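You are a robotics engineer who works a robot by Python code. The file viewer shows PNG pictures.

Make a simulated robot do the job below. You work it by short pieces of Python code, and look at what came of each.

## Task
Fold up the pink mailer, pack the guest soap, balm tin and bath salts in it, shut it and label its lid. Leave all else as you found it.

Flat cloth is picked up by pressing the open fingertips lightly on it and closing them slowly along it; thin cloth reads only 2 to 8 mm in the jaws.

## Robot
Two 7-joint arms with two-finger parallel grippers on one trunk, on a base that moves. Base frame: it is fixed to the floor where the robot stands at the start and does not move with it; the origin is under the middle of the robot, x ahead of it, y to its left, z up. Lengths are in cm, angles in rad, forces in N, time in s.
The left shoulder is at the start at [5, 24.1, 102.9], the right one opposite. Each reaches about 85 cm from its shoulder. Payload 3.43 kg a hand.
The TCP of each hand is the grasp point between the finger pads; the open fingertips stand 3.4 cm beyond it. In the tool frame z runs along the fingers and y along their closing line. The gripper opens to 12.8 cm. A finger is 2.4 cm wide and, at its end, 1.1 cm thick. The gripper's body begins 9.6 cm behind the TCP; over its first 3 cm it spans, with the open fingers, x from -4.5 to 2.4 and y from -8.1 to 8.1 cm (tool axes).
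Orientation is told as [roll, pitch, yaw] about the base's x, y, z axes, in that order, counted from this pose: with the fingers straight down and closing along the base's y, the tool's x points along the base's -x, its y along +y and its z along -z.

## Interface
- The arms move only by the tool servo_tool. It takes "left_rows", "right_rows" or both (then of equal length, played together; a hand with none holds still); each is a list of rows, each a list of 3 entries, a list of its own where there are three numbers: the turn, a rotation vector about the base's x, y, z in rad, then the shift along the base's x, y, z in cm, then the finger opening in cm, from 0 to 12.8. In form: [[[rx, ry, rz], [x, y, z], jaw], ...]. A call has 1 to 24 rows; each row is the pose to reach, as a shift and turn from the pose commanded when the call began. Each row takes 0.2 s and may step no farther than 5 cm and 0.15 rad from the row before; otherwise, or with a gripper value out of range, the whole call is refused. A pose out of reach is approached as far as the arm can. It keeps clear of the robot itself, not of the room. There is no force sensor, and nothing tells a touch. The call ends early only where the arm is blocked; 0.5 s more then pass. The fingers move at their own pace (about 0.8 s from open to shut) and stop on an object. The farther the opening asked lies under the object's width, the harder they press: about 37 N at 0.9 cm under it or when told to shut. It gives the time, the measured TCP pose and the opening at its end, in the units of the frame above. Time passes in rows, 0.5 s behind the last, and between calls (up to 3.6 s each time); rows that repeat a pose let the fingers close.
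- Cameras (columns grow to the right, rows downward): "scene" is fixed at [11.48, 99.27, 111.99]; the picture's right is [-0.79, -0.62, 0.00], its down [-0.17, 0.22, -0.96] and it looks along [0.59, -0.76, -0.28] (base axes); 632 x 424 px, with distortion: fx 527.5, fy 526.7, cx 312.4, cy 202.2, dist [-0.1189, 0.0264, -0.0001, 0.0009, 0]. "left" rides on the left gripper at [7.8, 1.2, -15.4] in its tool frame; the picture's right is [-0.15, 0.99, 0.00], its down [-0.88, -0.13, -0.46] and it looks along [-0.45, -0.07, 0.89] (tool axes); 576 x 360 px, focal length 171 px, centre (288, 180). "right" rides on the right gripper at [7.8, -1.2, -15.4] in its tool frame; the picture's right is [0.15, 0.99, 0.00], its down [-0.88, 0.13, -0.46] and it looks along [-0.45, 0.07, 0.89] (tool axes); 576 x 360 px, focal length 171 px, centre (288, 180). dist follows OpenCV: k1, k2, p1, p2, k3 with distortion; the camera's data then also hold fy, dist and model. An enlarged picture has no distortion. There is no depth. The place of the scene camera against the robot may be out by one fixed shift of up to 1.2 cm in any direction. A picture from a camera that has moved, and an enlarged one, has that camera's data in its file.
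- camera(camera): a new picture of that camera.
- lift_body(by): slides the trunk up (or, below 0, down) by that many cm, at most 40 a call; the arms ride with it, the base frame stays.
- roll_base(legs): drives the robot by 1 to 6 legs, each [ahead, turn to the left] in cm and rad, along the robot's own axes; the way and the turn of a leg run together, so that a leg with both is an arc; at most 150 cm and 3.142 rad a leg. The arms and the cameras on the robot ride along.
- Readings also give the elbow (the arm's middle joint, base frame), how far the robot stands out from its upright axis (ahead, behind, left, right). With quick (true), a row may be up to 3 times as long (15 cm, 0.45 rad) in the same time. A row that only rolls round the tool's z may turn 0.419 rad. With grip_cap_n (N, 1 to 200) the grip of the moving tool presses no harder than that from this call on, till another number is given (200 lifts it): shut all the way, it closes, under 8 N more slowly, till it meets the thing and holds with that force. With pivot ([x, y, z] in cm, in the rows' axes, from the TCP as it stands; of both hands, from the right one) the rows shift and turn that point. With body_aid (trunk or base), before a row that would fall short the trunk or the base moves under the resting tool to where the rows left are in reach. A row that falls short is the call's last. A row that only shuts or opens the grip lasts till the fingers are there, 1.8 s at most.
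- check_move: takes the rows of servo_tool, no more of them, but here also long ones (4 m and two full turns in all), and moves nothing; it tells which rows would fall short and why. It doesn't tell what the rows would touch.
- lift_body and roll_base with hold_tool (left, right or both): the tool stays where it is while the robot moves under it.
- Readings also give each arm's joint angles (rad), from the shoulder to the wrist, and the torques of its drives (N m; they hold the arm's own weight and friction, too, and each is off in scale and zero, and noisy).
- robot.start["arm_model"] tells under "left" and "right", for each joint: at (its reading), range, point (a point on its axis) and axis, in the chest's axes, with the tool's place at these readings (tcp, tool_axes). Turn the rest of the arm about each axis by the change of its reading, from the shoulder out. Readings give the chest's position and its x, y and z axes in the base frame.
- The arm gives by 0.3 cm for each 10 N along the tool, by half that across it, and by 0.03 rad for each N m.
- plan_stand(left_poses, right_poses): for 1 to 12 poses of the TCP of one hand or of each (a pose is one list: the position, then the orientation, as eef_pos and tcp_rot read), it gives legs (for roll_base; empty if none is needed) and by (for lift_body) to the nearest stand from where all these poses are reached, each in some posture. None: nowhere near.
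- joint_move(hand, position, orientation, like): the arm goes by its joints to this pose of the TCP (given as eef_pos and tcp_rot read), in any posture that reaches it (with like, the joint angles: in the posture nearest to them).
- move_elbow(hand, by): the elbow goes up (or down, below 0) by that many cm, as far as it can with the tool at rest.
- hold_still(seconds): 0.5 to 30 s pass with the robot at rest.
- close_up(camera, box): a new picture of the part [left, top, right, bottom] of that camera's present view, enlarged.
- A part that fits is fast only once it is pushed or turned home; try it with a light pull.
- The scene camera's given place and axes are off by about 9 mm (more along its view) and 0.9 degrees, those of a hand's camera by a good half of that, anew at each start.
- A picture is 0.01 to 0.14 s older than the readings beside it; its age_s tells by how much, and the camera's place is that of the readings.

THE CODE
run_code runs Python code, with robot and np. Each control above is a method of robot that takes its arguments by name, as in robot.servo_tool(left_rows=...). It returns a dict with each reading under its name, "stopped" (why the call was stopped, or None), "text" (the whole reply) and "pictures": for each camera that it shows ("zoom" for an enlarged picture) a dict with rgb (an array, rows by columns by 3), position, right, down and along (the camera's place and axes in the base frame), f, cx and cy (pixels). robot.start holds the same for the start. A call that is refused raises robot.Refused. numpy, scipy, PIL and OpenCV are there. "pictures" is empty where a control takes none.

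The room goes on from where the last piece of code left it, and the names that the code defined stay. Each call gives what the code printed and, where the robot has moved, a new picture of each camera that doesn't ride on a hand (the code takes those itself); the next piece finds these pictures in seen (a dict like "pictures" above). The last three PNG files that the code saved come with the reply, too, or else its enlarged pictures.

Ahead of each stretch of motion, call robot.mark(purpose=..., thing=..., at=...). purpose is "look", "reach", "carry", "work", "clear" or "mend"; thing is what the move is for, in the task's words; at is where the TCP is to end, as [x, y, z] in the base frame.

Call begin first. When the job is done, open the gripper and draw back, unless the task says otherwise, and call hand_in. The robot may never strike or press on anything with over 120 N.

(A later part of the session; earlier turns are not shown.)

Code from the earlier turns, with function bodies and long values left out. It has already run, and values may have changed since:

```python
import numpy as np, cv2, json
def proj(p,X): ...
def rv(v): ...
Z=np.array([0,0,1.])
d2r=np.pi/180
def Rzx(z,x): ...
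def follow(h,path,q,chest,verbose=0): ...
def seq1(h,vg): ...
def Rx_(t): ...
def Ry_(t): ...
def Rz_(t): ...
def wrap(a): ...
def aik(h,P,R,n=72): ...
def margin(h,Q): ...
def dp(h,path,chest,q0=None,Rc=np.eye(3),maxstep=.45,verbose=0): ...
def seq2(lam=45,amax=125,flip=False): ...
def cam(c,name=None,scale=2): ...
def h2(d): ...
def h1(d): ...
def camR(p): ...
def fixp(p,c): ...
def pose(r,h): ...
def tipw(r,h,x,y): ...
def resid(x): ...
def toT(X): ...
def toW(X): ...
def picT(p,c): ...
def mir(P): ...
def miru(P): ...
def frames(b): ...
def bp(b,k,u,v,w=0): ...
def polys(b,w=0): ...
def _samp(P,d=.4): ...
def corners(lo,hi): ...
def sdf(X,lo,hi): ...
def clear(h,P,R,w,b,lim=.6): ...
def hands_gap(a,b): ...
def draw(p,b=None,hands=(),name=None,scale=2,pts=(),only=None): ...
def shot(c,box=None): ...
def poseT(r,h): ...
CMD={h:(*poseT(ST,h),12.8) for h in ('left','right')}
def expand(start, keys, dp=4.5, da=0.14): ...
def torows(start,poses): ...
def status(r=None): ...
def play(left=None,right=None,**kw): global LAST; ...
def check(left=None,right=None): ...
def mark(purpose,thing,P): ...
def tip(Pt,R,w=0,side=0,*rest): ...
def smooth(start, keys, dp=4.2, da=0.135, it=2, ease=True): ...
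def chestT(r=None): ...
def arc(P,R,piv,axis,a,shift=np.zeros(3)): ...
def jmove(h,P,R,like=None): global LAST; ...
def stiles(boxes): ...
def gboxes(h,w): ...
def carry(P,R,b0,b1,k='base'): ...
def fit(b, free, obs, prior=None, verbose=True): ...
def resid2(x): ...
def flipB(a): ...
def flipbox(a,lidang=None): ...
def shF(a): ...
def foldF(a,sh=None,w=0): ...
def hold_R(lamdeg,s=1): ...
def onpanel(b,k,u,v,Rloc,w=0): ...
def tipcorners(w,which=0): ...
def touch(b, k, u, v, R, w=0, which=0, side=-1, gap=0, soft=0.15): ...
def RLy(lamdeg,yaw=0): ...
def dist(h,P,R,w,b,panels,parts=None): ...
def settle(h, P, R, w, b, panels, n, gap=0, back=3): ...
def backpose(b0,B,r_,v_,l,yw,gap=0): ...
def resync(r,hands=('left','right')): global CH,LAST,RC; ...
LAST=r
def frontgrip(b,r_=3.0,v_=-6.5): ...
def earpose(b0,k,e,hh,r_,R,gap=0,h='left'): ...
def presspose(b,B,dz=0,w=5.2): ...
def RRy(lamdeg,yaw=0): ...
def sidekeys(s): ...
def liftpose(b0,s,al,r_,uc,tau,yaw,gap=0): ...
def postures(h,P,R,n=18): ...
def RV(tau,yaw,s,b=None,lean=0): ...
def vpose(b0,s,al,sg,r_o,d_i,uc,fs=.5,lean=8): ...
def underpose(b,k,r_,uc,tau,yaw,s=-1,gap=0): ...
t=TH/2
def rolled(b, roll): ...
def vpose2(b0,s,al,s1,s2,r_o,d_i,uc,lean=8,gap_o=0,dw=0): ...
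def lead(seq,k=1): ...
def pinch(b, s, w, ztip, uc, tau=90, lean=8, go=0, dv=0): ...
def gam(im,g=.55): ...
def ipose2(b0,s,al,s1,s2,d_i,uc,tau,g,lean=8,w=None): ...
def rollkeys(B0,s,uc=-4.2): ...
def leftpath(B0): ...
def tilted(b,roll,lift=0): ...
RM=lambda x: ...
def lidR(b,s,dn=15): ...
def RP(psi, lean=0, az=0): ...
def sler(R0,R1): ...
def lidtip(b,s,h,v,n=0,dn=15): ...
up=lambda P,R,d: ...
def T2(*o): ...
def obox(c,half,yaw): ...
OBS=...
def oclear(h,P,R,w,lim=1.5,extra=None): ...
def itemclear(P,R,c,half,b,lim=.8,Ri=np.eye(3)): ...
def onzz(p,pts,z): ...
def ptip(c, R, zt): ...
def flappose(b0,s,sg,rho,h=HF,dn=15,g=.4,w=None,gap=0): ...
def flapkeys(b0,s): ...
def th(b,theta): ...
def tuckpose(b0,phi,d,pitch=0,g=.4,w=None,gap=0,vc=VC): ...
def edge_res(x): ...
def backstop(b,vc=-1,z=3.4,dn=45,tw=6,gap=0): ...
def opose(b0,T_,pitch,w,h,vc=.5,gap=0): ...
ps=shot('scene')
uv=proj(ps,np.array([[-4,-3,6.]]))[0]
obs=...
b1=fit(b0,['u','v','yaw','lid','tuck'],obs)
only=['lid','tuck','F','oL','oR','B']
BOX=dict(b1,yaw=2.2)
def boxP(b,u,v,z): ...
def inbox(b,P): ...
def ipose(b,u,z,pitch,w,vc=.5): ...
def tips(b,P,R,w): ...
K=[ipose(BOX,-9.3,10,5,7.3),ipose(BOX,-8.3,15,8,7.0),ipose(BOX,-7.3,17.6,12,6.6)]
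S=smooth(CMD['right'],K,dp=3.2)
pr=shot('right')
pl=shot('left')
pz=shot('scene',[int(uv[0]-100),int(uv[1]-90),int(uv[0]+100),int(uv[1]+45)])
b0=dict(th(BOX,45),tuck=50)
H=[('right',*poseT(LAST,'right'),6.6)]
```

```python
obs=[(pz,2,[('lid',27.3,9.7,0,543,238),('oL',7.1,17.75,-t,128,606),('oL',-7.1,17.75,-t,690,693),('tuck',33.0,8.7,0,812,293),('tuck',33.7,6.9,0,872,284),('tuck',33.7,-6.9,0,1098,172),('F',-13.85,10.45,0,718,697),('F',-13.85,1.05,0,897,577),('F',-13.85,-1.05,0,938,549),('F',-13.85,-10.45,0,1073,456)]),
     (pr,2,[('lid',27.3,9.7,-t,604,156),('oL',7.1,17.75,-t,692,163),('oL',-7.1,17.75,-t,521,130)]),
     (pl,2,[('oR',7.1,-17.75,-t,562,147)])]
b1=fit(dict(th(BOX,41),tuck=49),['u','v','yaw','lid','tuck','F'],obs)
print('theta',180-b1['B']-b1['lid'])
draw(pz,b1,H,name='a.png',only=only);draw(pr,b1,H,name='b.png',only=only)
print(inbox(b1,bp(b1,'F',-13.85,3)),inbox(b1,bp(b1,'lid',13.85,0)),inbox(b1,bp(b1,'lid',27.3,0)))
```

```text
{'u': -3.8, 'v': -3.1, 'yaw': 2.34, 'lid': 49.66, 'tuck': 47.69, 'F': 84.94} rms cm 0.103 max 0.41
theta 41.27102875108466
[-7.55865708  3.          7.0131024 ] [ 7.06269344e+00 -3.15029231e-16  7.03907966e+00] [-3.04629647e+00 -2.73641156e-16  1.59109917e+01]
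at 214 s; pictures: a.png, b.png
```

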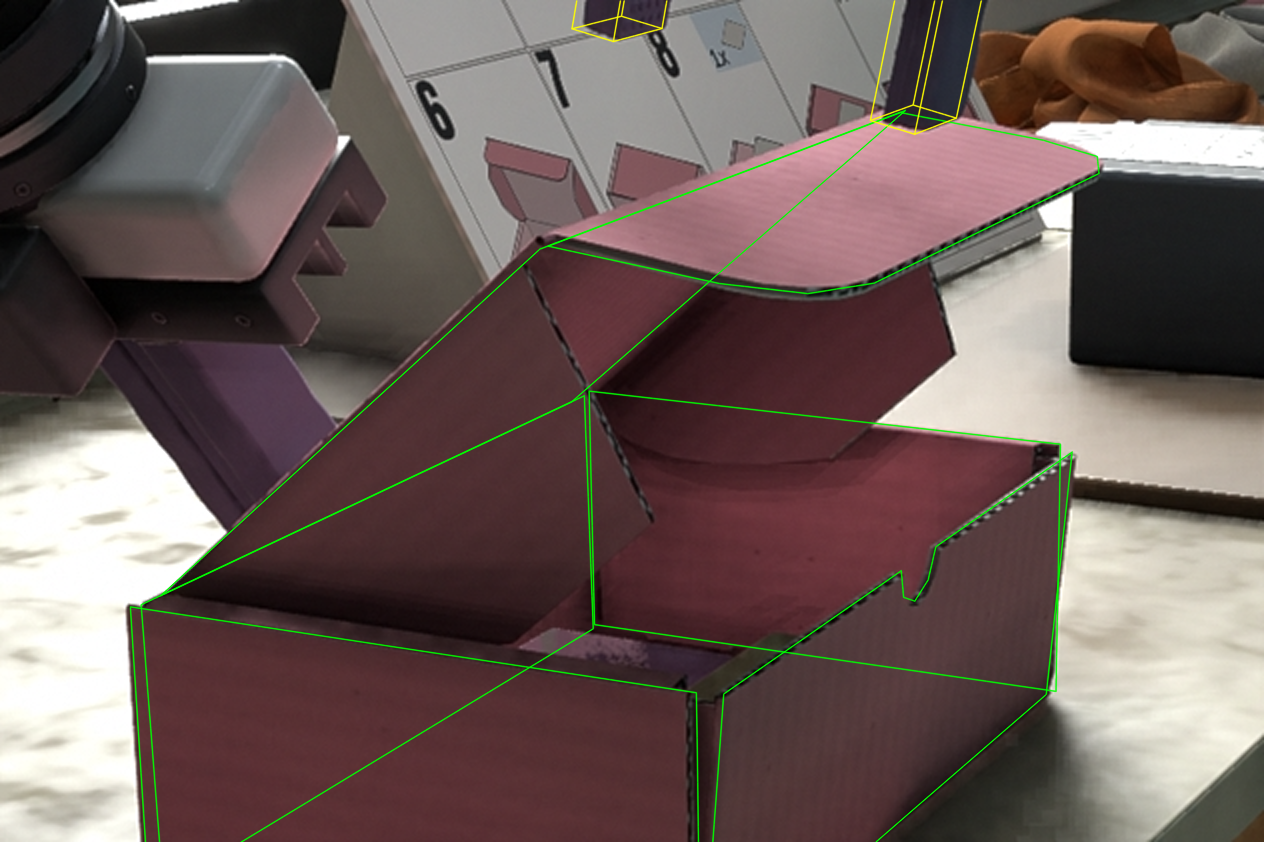

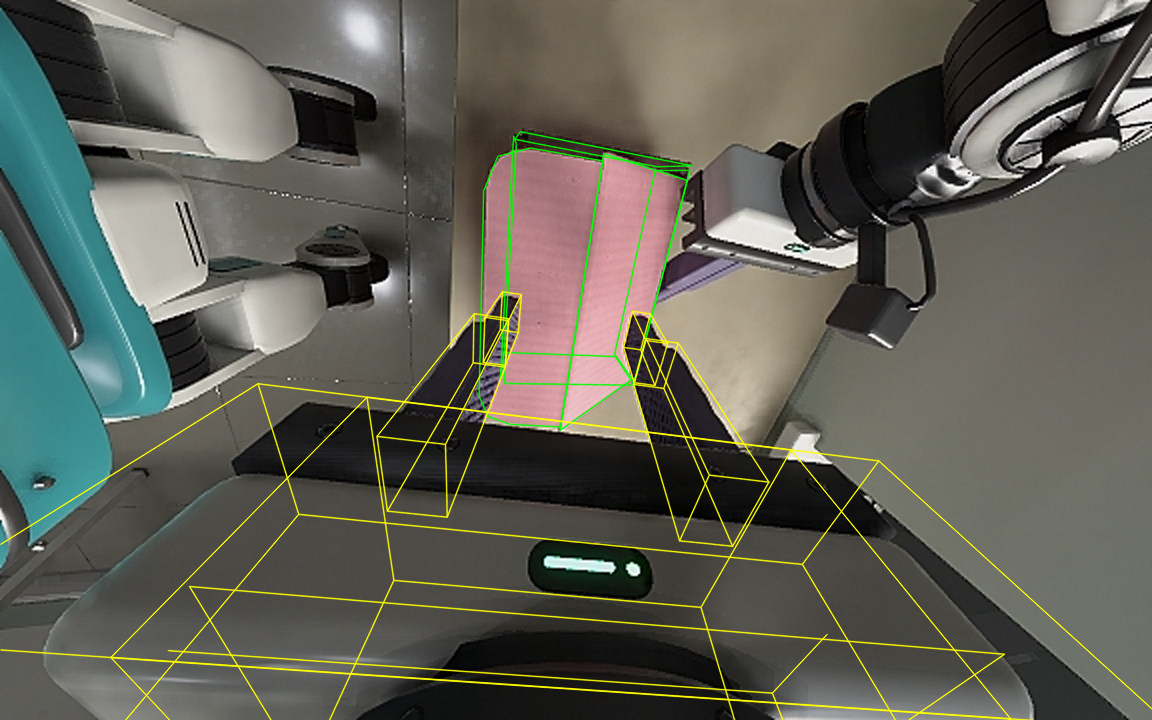

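```python
BOX=b1
from scipy.optimize import brentq
def rear_pitch(b,I,w,g):
    Rl_,tl=frames(b)['lid'];n=-Rl_[:,2]
    def f(p):
        P,R,_=ipose(b,I[0],I[1],p,w);O=P+3.4*R[:,2]+R[:,1]*w/2
        O2=O+R[:,1]*1.1;X=bp(b,'lid',20,0,-t)
        return min((O-X)@n,(O2-X)@n)-g
    return brentq(f,-40,60)
def foldpose(T_,phi,d,w,g,pitch=None,gap=0):
    b=dict(th(BOX,T_),tuck=phi);I=inbox(b,bp(b,'tuck',27.3+d,0,-t-gap))[[0,2]]
    p=rear_pitch(b,I,w,g);p=p if pitch is None else max(p,pitch)
    return ipose(b,I[0],I[1],p,w),b,p
def slidepose(T_,I,w,g=0):
    b=th(BOX,T_);p=rear_pitch(b,I,w,g);return ipose(b,I[0],I[1],p,w),b,p
W0=5.6
keys=[(41.3,48,4.35,.3,12.5,.7),(40.5,50,4.35,.3,13,0),(38,57,4.3,.3,13.5,0),(35,67,4.25,.3,14,0),(33,79,4.15,.25,15,0),(32,90,4.05,.2,None,0),(31,99,4,.15,None,0),(29,103,4,.1,None,0),(26,104.5,4,0,None,0),(22.5,104,3.9,0,None,0)]
S=[]
for T_,phi,d,g,pt,gap in keys:
    ps_,b,p=foldpose(T_,phi,d,W0,g,pt,gap);S.append(ps_)
    print(T_,phi,round(p,1),tips(b,*ps_),inbox(b,bp(b,'tuck',33.7,0)).round(2),round(hands_gap(CMD['left'],ps_),1),clear('right',*ps_,b,.3))
check(right=S)
```

```text
41.3 48 12.5 (array([-7.46,  0.5 , 16.24]), array([-1.99,  0.5 , 17.45])) [-9.4  -0.   15.17] 5.4 {}
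40.5 50 13 (array([-7.48,  0.5 , 15.19]), array([-2.02,  0.5 , 16.45])) [-9.48 -0.   14.72] 5.1 {'f-:tuck': -0.05}
38 57 13.5 (array([-7.65,  0.5 , 14.05]), array([-2.2 ,  0.5 , 15.36])) [-9.59 -0.   13.24] 5.2 {'f-:tuck': 0.01}
35 67 15.1 (array([-7.63,  0.5 , 12.62]), array([-2.23,  0.5 , 14.08])) [-9.38 -0.   11.36] 5.4 {'f-:tuck': 0.04}
33 79 19.4 (array([-7.2 ,  0.5 , 11.48]), array([-1.92,  0.5 , 13.34])) [-8.66 -0.    9.76] 5.3 {'f+:lid': 0.28, 'f-:tuck': 0.07}
32 90 19.6 (array([-6.61,  0.5 , 10.81]), array([-1.33,  0.5 , 12.69])) [-7.74 -0.    8.74] 5.1 {'f+:lid': 0.22, 'f-:tuck': 0.01}
31 99 18.6 (array([-6.09,  0.5 , 10.31]), array([-0.79,  0.5 , 12.09])) [-6.86 -0.    8.03] 4.8 {'f+:lid': 0.18, 'f-:tuck': 0.0}
29 103 19.1 (array([-5.94,  0.5 ,  9.75]), array([-0.65,  0.5 , 11.59])) [-6.47  0.    7.41] 4.7 {'f+:lid': 0.14, 'f-:tuck': 0.0}
26 104.5 20.3 (array([-5.96,  0.5 ,  9.04]), array([-0.71,  0.5 , 10.98])) [-6.3  -0.    6.66] 4.8 {'f+:lid': 0.02, 'f-:tuck': 0.0}
22.5 104 22.5 (array([-6.08,  0.5 ,  8.35]), array([-0.9 ,  0.5 , 10.49])) [-6.31  0.    5.86] 5.1 {'f+:lid': 0.04, 'f-:tuck': 0.03}
right 10 rows: every row is in reach
at 214 s; pictures: scene
```

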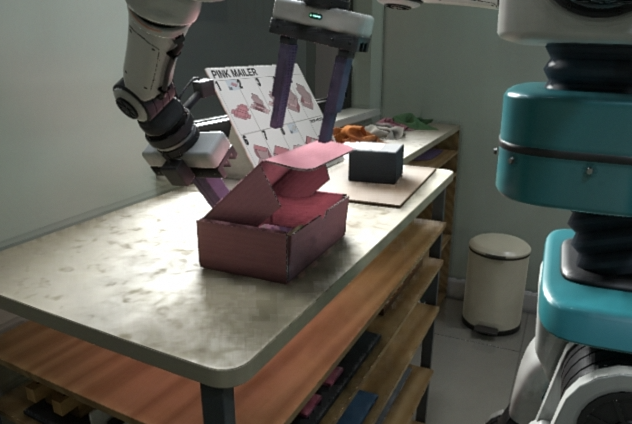

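```python
S[3]=foldpose(35,67,4.25,W0,.3,16)[0];S[4]=foldpose(33,79,4.15,W0,.15,18.5)[0]
mark('mend','pink mailer: fold the tuck flap in behind the front wall',S[-1][0])
play(right=S);status()
def look3(b,w=None,box=(-100,-70,100,65),hs=('right',)):
    global pr,pl,pz,H
    pr=shot('right');pl=shot('left');pz=shot('scene',[int(uv[0]+box[0]),int(uv[1]+box[1]),int(uv[0]+box[2]),int(uv[1]+box[3])])
    H=[(h,*poseT(LAST,h),LAST[h+'_width']) for h in hs]
    draw(pz,b,H,name='a.png',only=only);draw(pr,b,H,name='b.png',only=only);draw(pl,b,H,name='c.png',only=only)
b0=dict(th(BOX,22.5),tuck=104);look3(b0,box=(-75,-55,75,45))
draw(pz,None,name='c.png')
```

```text
left P [ 4.9  -1.76  6.17] err [-0.14  0.12  0.13] [-0.002 -0.001  0.004] w 0.0 q [ 1.61  0.35 -2.17  1.14 -0.52  0.87 -1.35] m 0.40
right P [-8.64 -2.61 12.6 ] err [-0.03  0.19  0.04] [ 0.001  0.006 -0.005] w 5.63 q [ 1.55  0.13 -1.7   1.92 -2.02  1.54  0.24] m 0.47
at 216 s; pictures: scene, a.png, b.png, c.png
```

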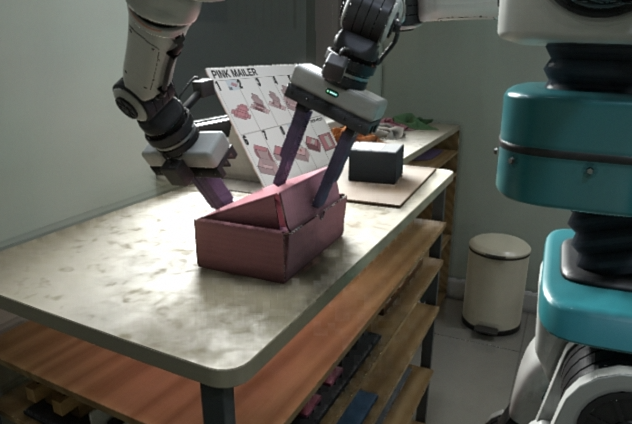

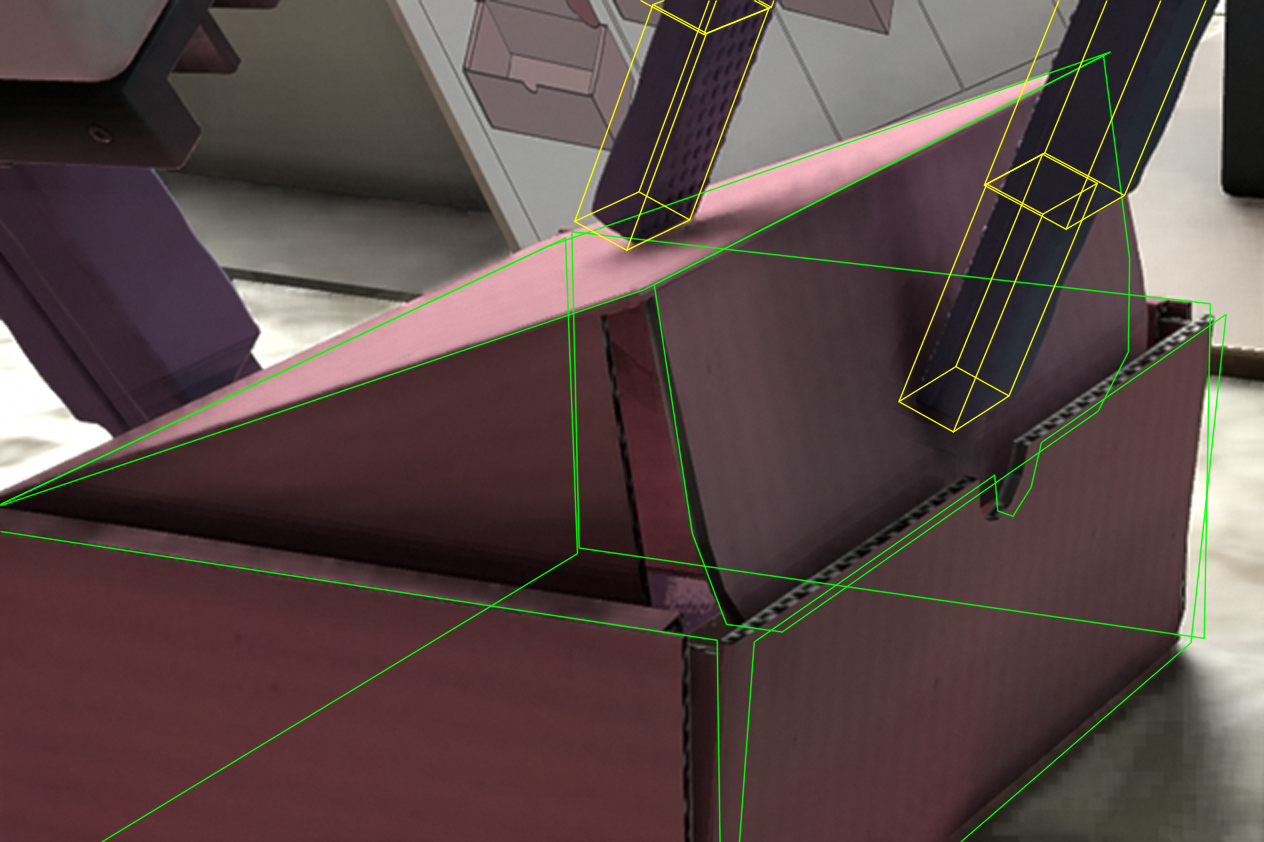

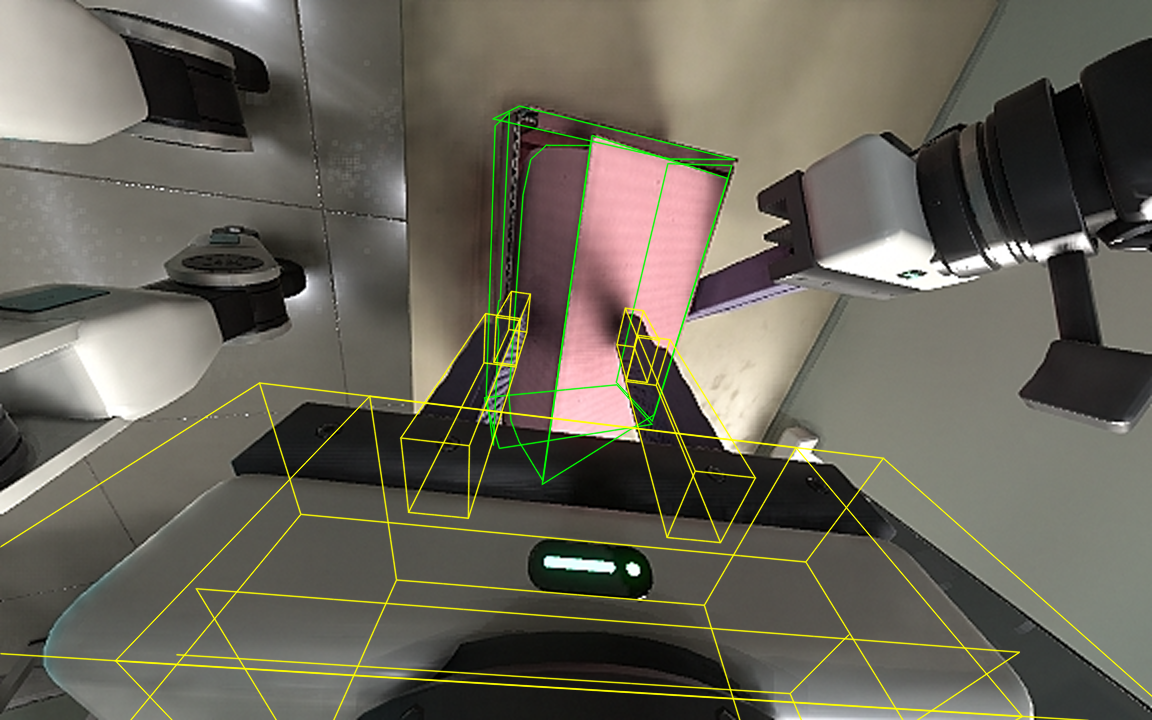

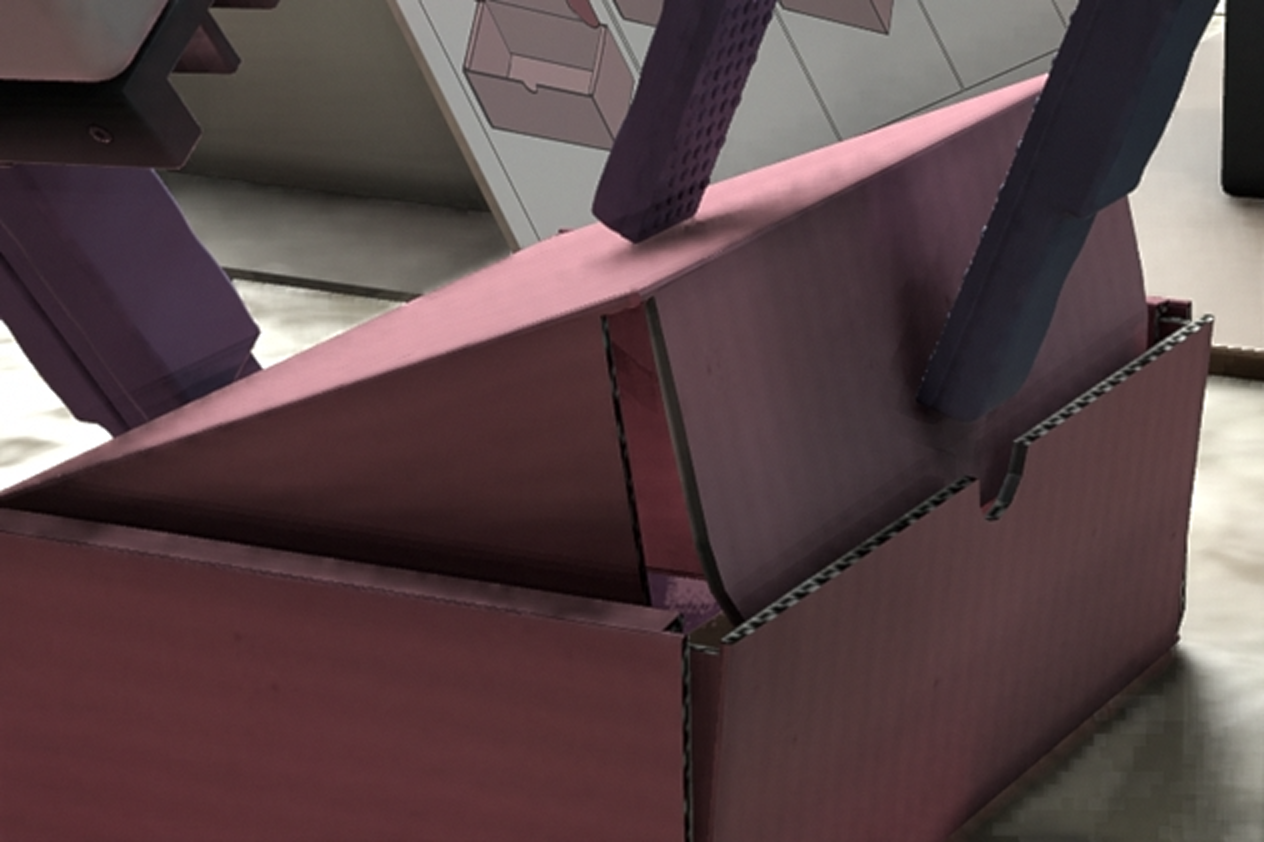

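```python
obs=[(pz,2,[('lid',27.3,9.7,0,642,294),('oL',-7.1,17.75,-t,684,633),('tuck',31.3,9.35,0,702,540),('F',-13.85,10.45,0,727,641),('F',-13.85,1.05,0,973,480),('F',-13.85,-1.05,0,1019,443),('F',-13.85,-10.45,0,1209,318),('oR',-7.1,-17.75,-t,1192,302)]),
     (pr,2,[('lid',27.3,9.7,-t,596,137),('lid',13.85,9.7,-t,729,178),('oL',7.1,17.75,-t,738,160),('oL',-7.1,17.75,-t,530,109)])]
b1=fit(b0,['u','v','yaw','lid','tuck','F','B'],obs)
print('theta',180-b1['B']-b1['lid'])
draw(pz,b1,H,name='a.png',only=only);draw(pr,b1,H,name='b.png',only=only);draw(pl,b1,H,name='c.png',only=only)
print(inbox(b1,bp(b1,'F',-13.85,3)),inbox(b1,bp(b1,'lid',13.85,0)),inbox(b1,bp(b1,'lid',27.3,0)),inbox(b1,bp(b1,'tuck',33.7,0)))
print(tips(b1,*CMD['right']),clear('right',*H[0][1:],b1),clear('left',*poseT(LAST,'left'),0,b1))
```

```text
{'u': -3.32, 'v': -3.14, 'yaw': 2.15, 'lid': 65.27, 'tuck': 100.69, 'F': 84.27, 'B': 92.61} rms cm 0.065 max 0.16
theta 22.11578760972715
[-7.6384936   3.          7.00556455] [6.63551868e+00 5.08818972e-17 7.03282972e+00] [-5.82489661e+00  2.40586315e-16  1.20964797e+01] [-7.09240277e+00  1.96045173e-16  5.82324859e+00]
(array([-6.56,  0.54,  8.35]), array([-1.38,  0.56, 10.49])) {'f+:lid': 0.05, 'f-:tuck': 0.01} {'f+:B': -0.14, 'F+:B': -0.0, 'f+:lid': 0.39, 'F+:lid': 0.01}
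at 216 s; pictures: a.png, b.png, c.png
```

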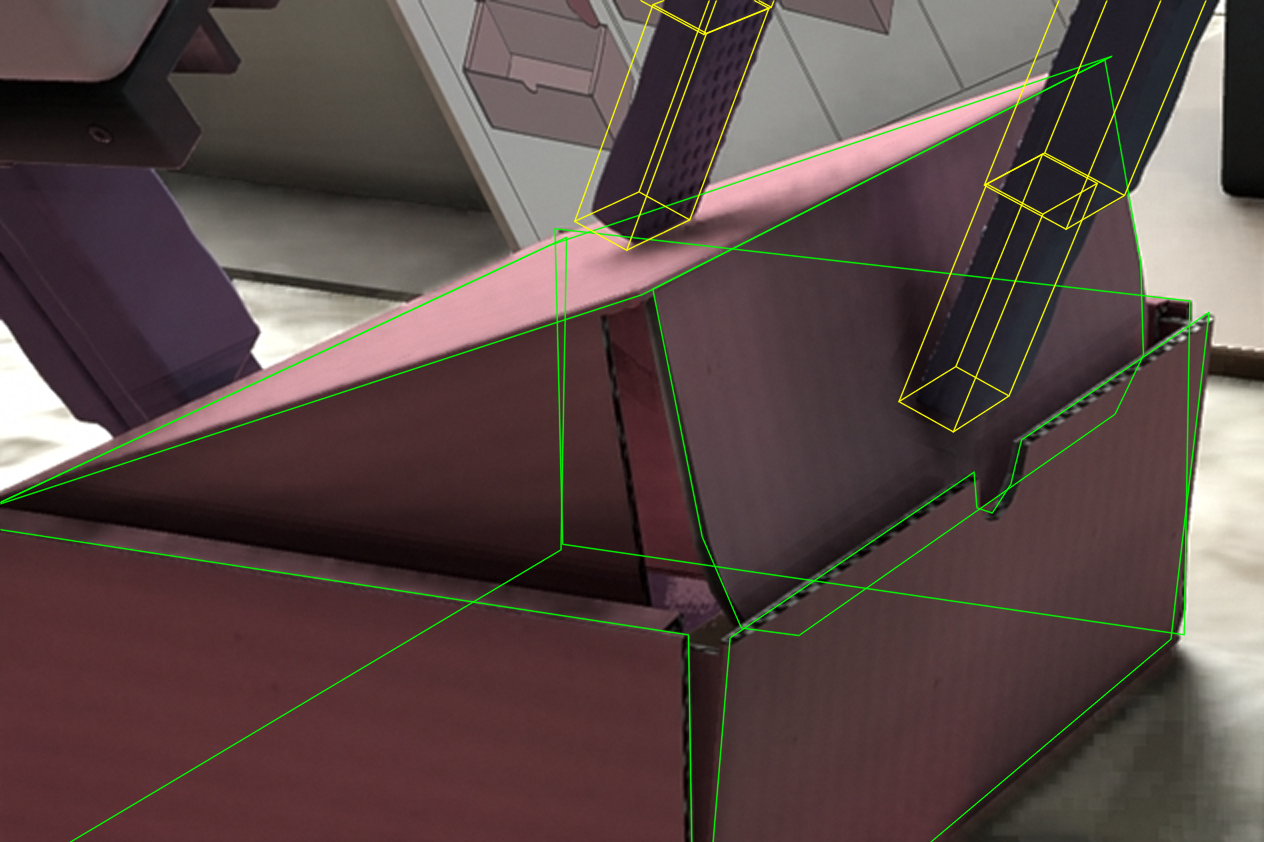

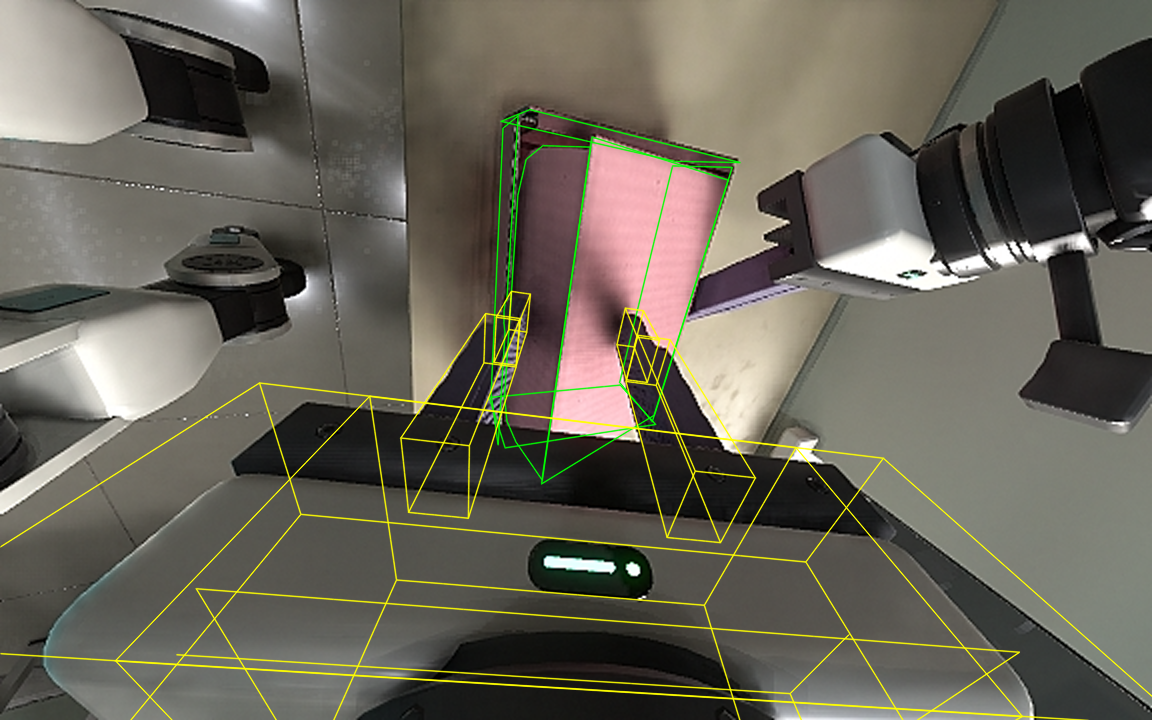

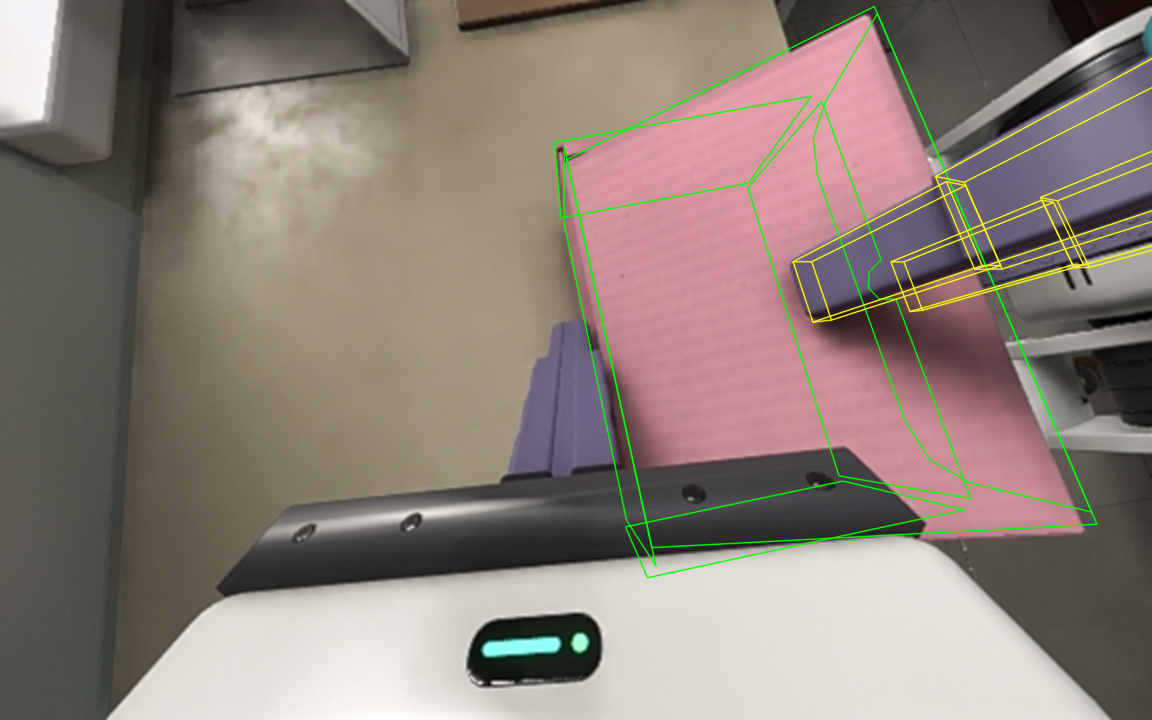

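```python
BOX=b1
S=[]
for T_,I in [(19.5,(-6.62,8.0)),(16.5,(-6.75,7.85)),(13,(-6.95,7.85)),(9.5,(-7.25,7.85)),(6,(-7.45,7.85)),(3,(-7.5,7.8)),(1,(-7.5,7.75)),(0,(-7.5,7.7))]:
    ps_,b,p=slidepose(T_,I,W0,-.1);S.append(ps_)
    print(T_,round(p,1),tips(b,*ps_),round(hands_gap(CMD['left'],ps_),1),{k:v for k,v in clear('right',*ps_,b,.5).items() if 'tuck' not in k})
check(right=S)
mark('work','pink mailer: press the lid shut',S[-1][0])
play(right=S);status()
b0=dict(th(BOX,0),tuck=87);look3(b0,box=(-85,-50,75,57))
draw(pz,None,name='a.png');draw(pr,None,name='b.png');draw(pl,None,name='c.png')
```

```text
19.5 19.9 (array([-6.62,  0.5 ,  8.  ]), array([-1.35,  0.5 ,  9.9 ])) 5.1 {'f-:F': 0.48, 'f+:lid': -0.05}
16.5 16.6 (array([-6.75,  0.5 ,  7.85]), array([-1.38,  0.5 ,  9.45])) 5.0 {'f-:F': 0.42, 'f+:lid': -0.09}
13 11.2 (array([-6.95,  0.5 ,  7.85]), array([-1.46,  0.5 ,  8.94])) 4.8 {'f+:lid': -0.05}
9.5 6.3 (array([-7.25,  0.5 ,  7.85]), array([-1.68,  0.5 ,  8.47])) 4.6 {'f+:lid': -0.09}
6 1.2 (array([-7.45,  0.5 ,  7.85]), array([-1.85,  0.5 ,  7.97])) 4.3 {'f+:lid': -0.08}
3 -2.9 (array([-7.5,  0.5,  7.8]), array([-1.91,  0.5 ,  7.52])) 3.1 {'f+:lid': -0.1}
1 -4.7 (array([-7.5 ,  0.5 ,  7.75]), array([-1.92,  0.5 ,  7.29])) 2.6 {'f+:lid': -0.09}
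0 -5.4 (array([-7.5,  0.5,  7.7]), array([-1.92,  0.5 ,  7.18])) 2.4 {'f+:lid': -0.09}
right 8 rows: every row is in reach
left P [ 4.85 -1.79  6.14] err [-0.19  0.08  0.1 ] [-0.002 -0.001  0.004] w 0.0 q [ 1.61  0.36 -2.17  1.14 -0.52  0.86 -1.35] m 0.40
right P [-7.67 -2.89 10.94] err [ 0.06 -0.09  0.12] [-0.003 -0.002  0.002] w 5.57 q [ 1.46  0.12 -1.58  1.5  -1.59  1.56 -0.21] m 0.45
at 218 s; pictures: scene, a.png, b.png, c.png
```

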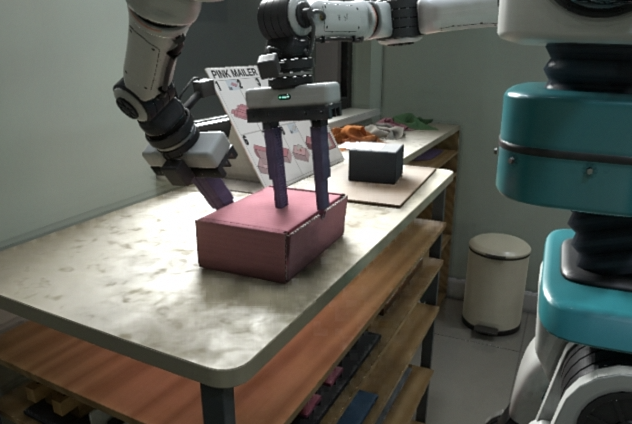

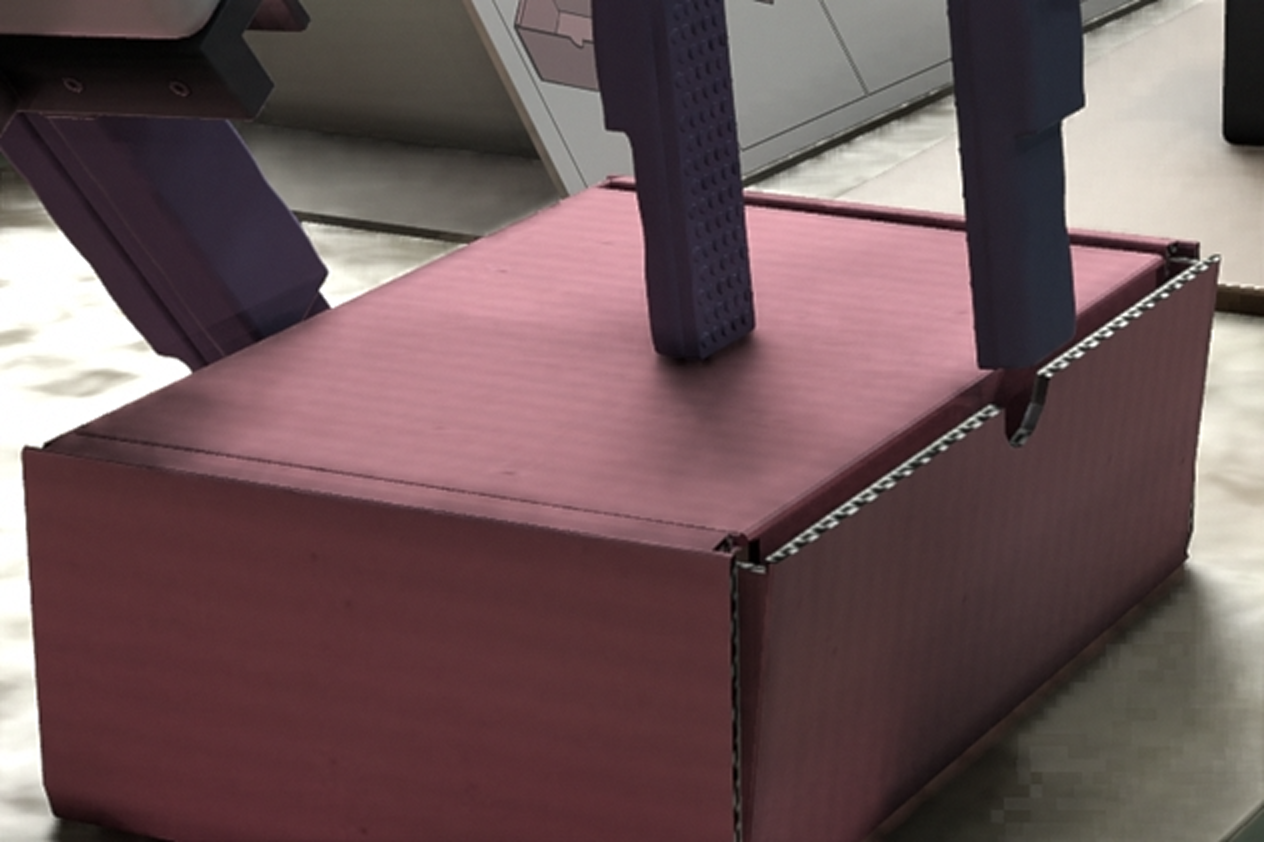

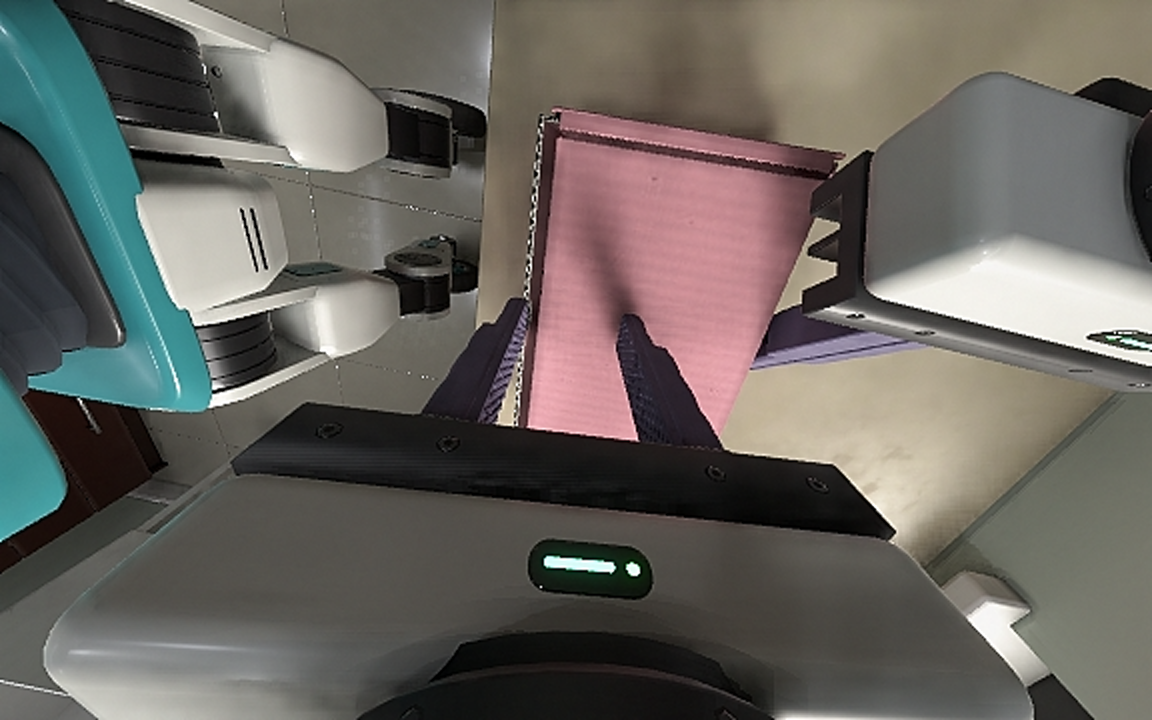

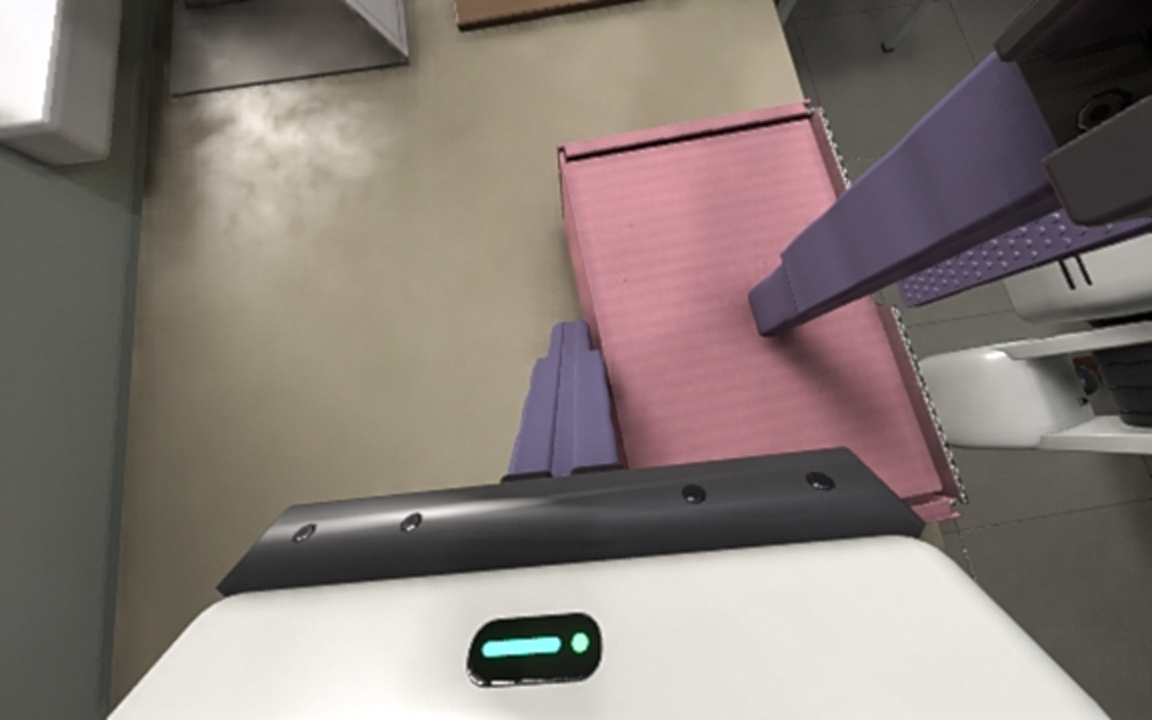

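```python
P,R,w=CMD['right']
S=[(P-Z*.28,R,w),(P-Z*.28,R,w)]
mark('work','pink mailer: press the lid home',S[-1][0])
play(right=S);status()
S=[(P+Z*.5,R,w),ipose(BOX,-8.0,9.3,0,w)]
mark('clear','pink mailer lid',S[-1][0])
play(right=S);status()
look3(b0,box=(-85,-50,75,57))
draw(pz,None,name='a.png');draw(pr,None,name='b.png');draw(pl,None,name='c.png')
```

```text
left P [ 4.84 -1.79  6.14] err [-0.2   0.09  0.1 ] [-0.002 -0.001  0.004] w 0.0 q [ 1.61  0.36 -2.17  1.14 -0.52  0.86 -1.35] m 0.40
right P [-7.66 -2.85 10.58] err [ 0.07 -0.04  0.04] [-0.004 -0.003 -0.   ] w 5.57 q [ 1.45  0.12 -1.58  1.5  -1.6   1.56 -0.21] m 0.45
left P [ 4.87 -1.79  6.12] err [-0.18  0.09  0.08] [-0.004 -0.001  0.004] w 0.0 q [ 1.61  0.36 -2.17  1.14 -0.52  0.86 -1.35] m 0.40
right P [-8.57 -2.92 12.76] err [-0.04 -0.08  0.06] [ 0.    -0.003 -0.   ] w 5.57 q [ 1.5   0.14 -1.58  1.64 -1.65  1.56 -0.1 ] m 0.45
at 219 s; pictures: scene, a.png, b.png, c.png
```

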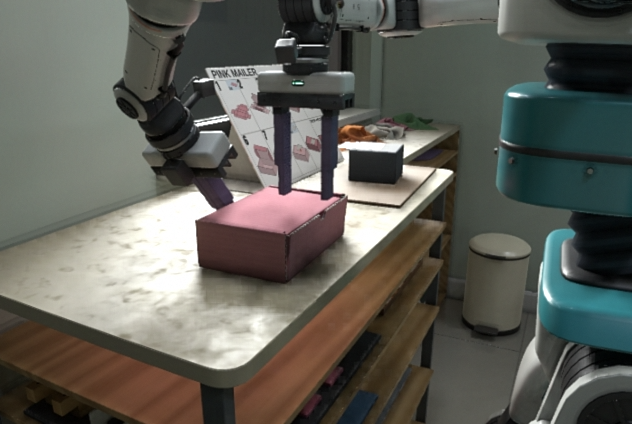

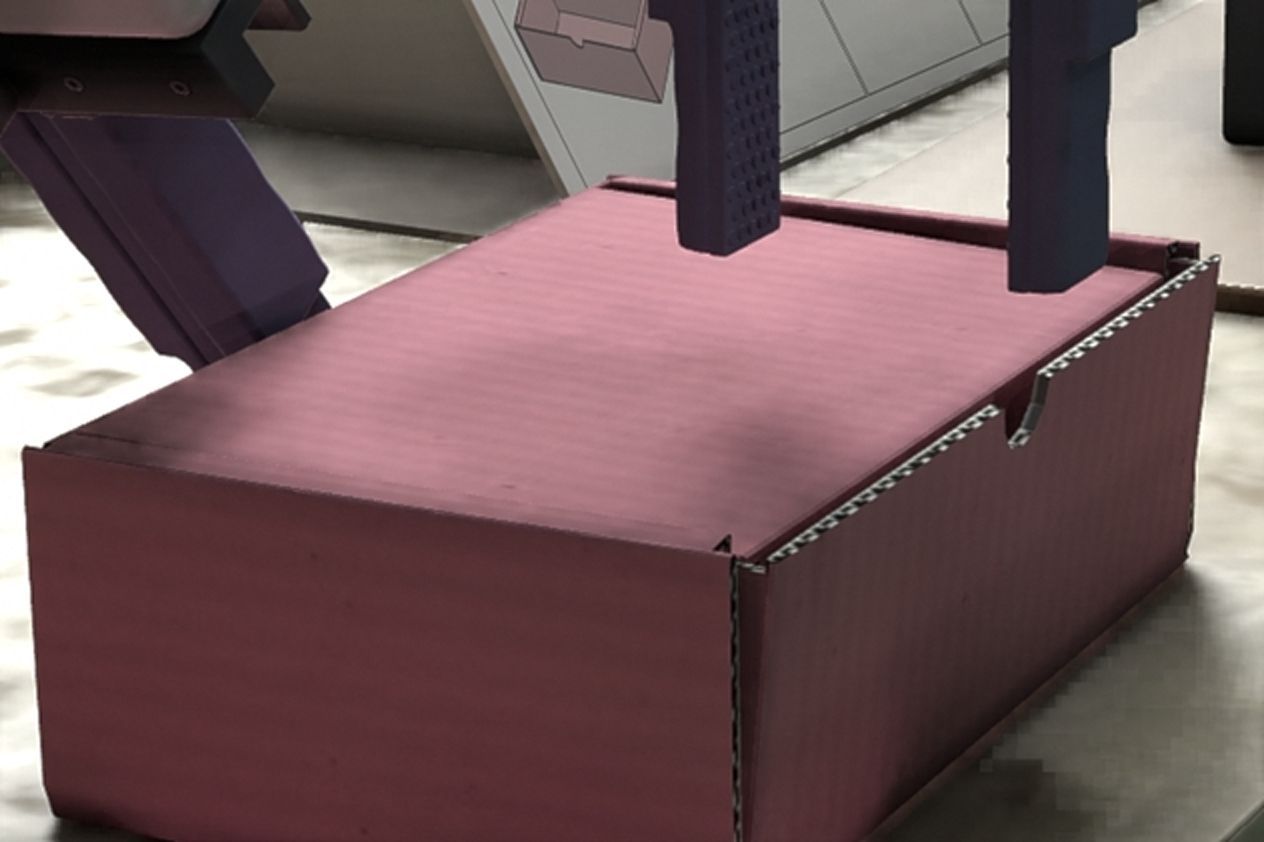

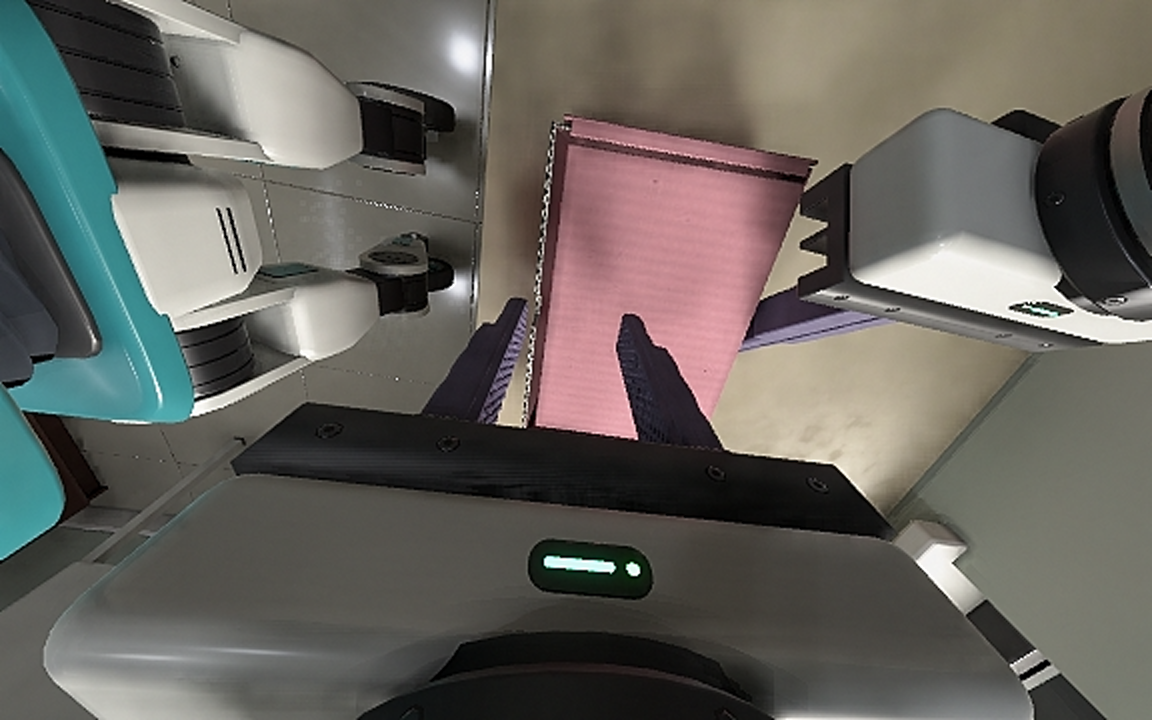

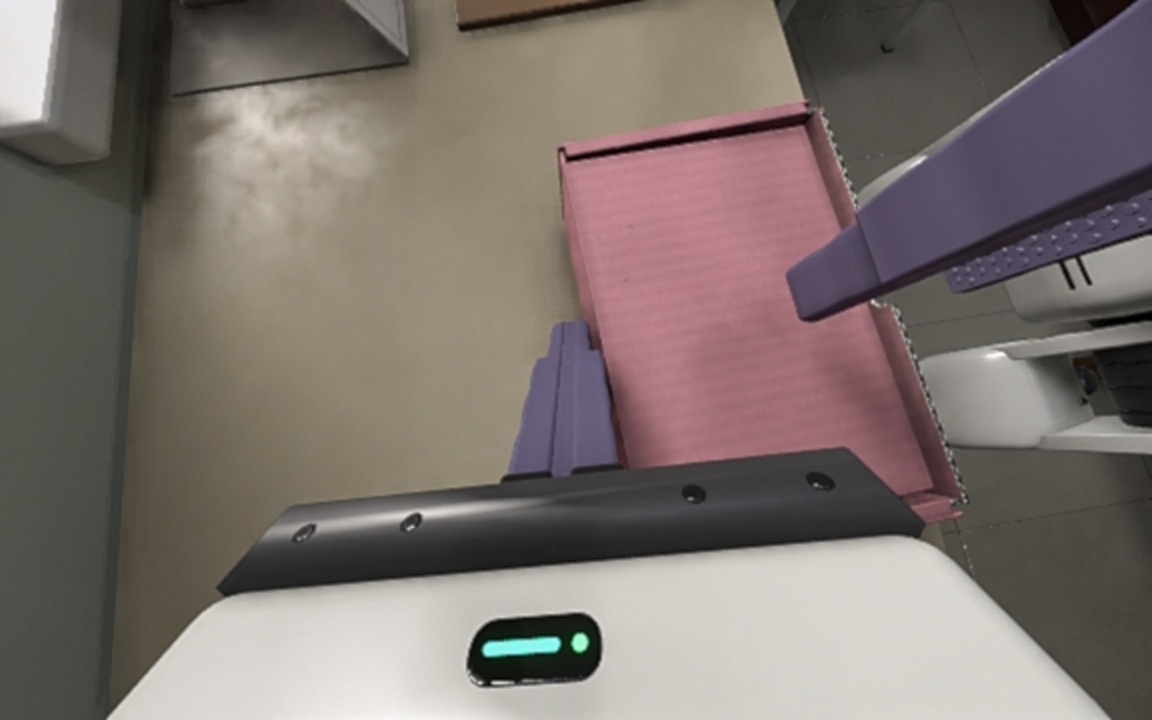

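```python
print(OBS)
LAB=np.array([(-3.91,-49.39,8.15),(5.98,-48.01,8.15),(7.2,-55.56,8.15),(-2.82,-57.0,8.15)])
ul=proj(ps,LAB.mean(0)[None])[0];print(ul)
pd=shot('scene',[int(ul[0]-50),int(ul[1]-22),int(ul[0]+55),int(ul[1]+48)])
draw(pd,None,name='a.png',pts=LAB)
```

```text
{'disp': (array([ -1.97, -53.1 ,   4.3 ]), array([5.48, 5.8 , 3.8 ]), array([[ 0.98875638, -0.14953534,  0.        ],
       [ 0.14953534,  0.98875638,  0.        ],
       [ 0.        ,  0.        ,  1.        ]])), 'label': (array([  1.61, -52.5 ,   8.15]), array([5.03, 3.83, 0.1 ]), array([[ 0.99002366, -0.14090123,  0.        ],
       [ 0.14090123,  0.99002366,  0.        ],
       [ 0.        ,  0.        ,  1.        ]])), 'tray': (array([ -1. , -51.5,   0.3]), array([12.2, 19.2,  0.3]), array([[ 0.99862953, -0.05233596,  0.        ],
       [ 0.05233596,  0.99862953,  0.        ],
       [ 0.        ,  0.        ,  1.        ]])), 'board': (array([ 21.9, -50.7,  13.4]), array([ 0.4, 21.4, 14.9]), array([[ 0.86584886,  0.        ,  0.50030566],
       [ 0.        ,  1.        ,  0.        ],
       [-0.50030566,  0.        ,  0.86584886]]))}
[362.57780206 145.91464547]
at 219 s; pictures: a.png
```

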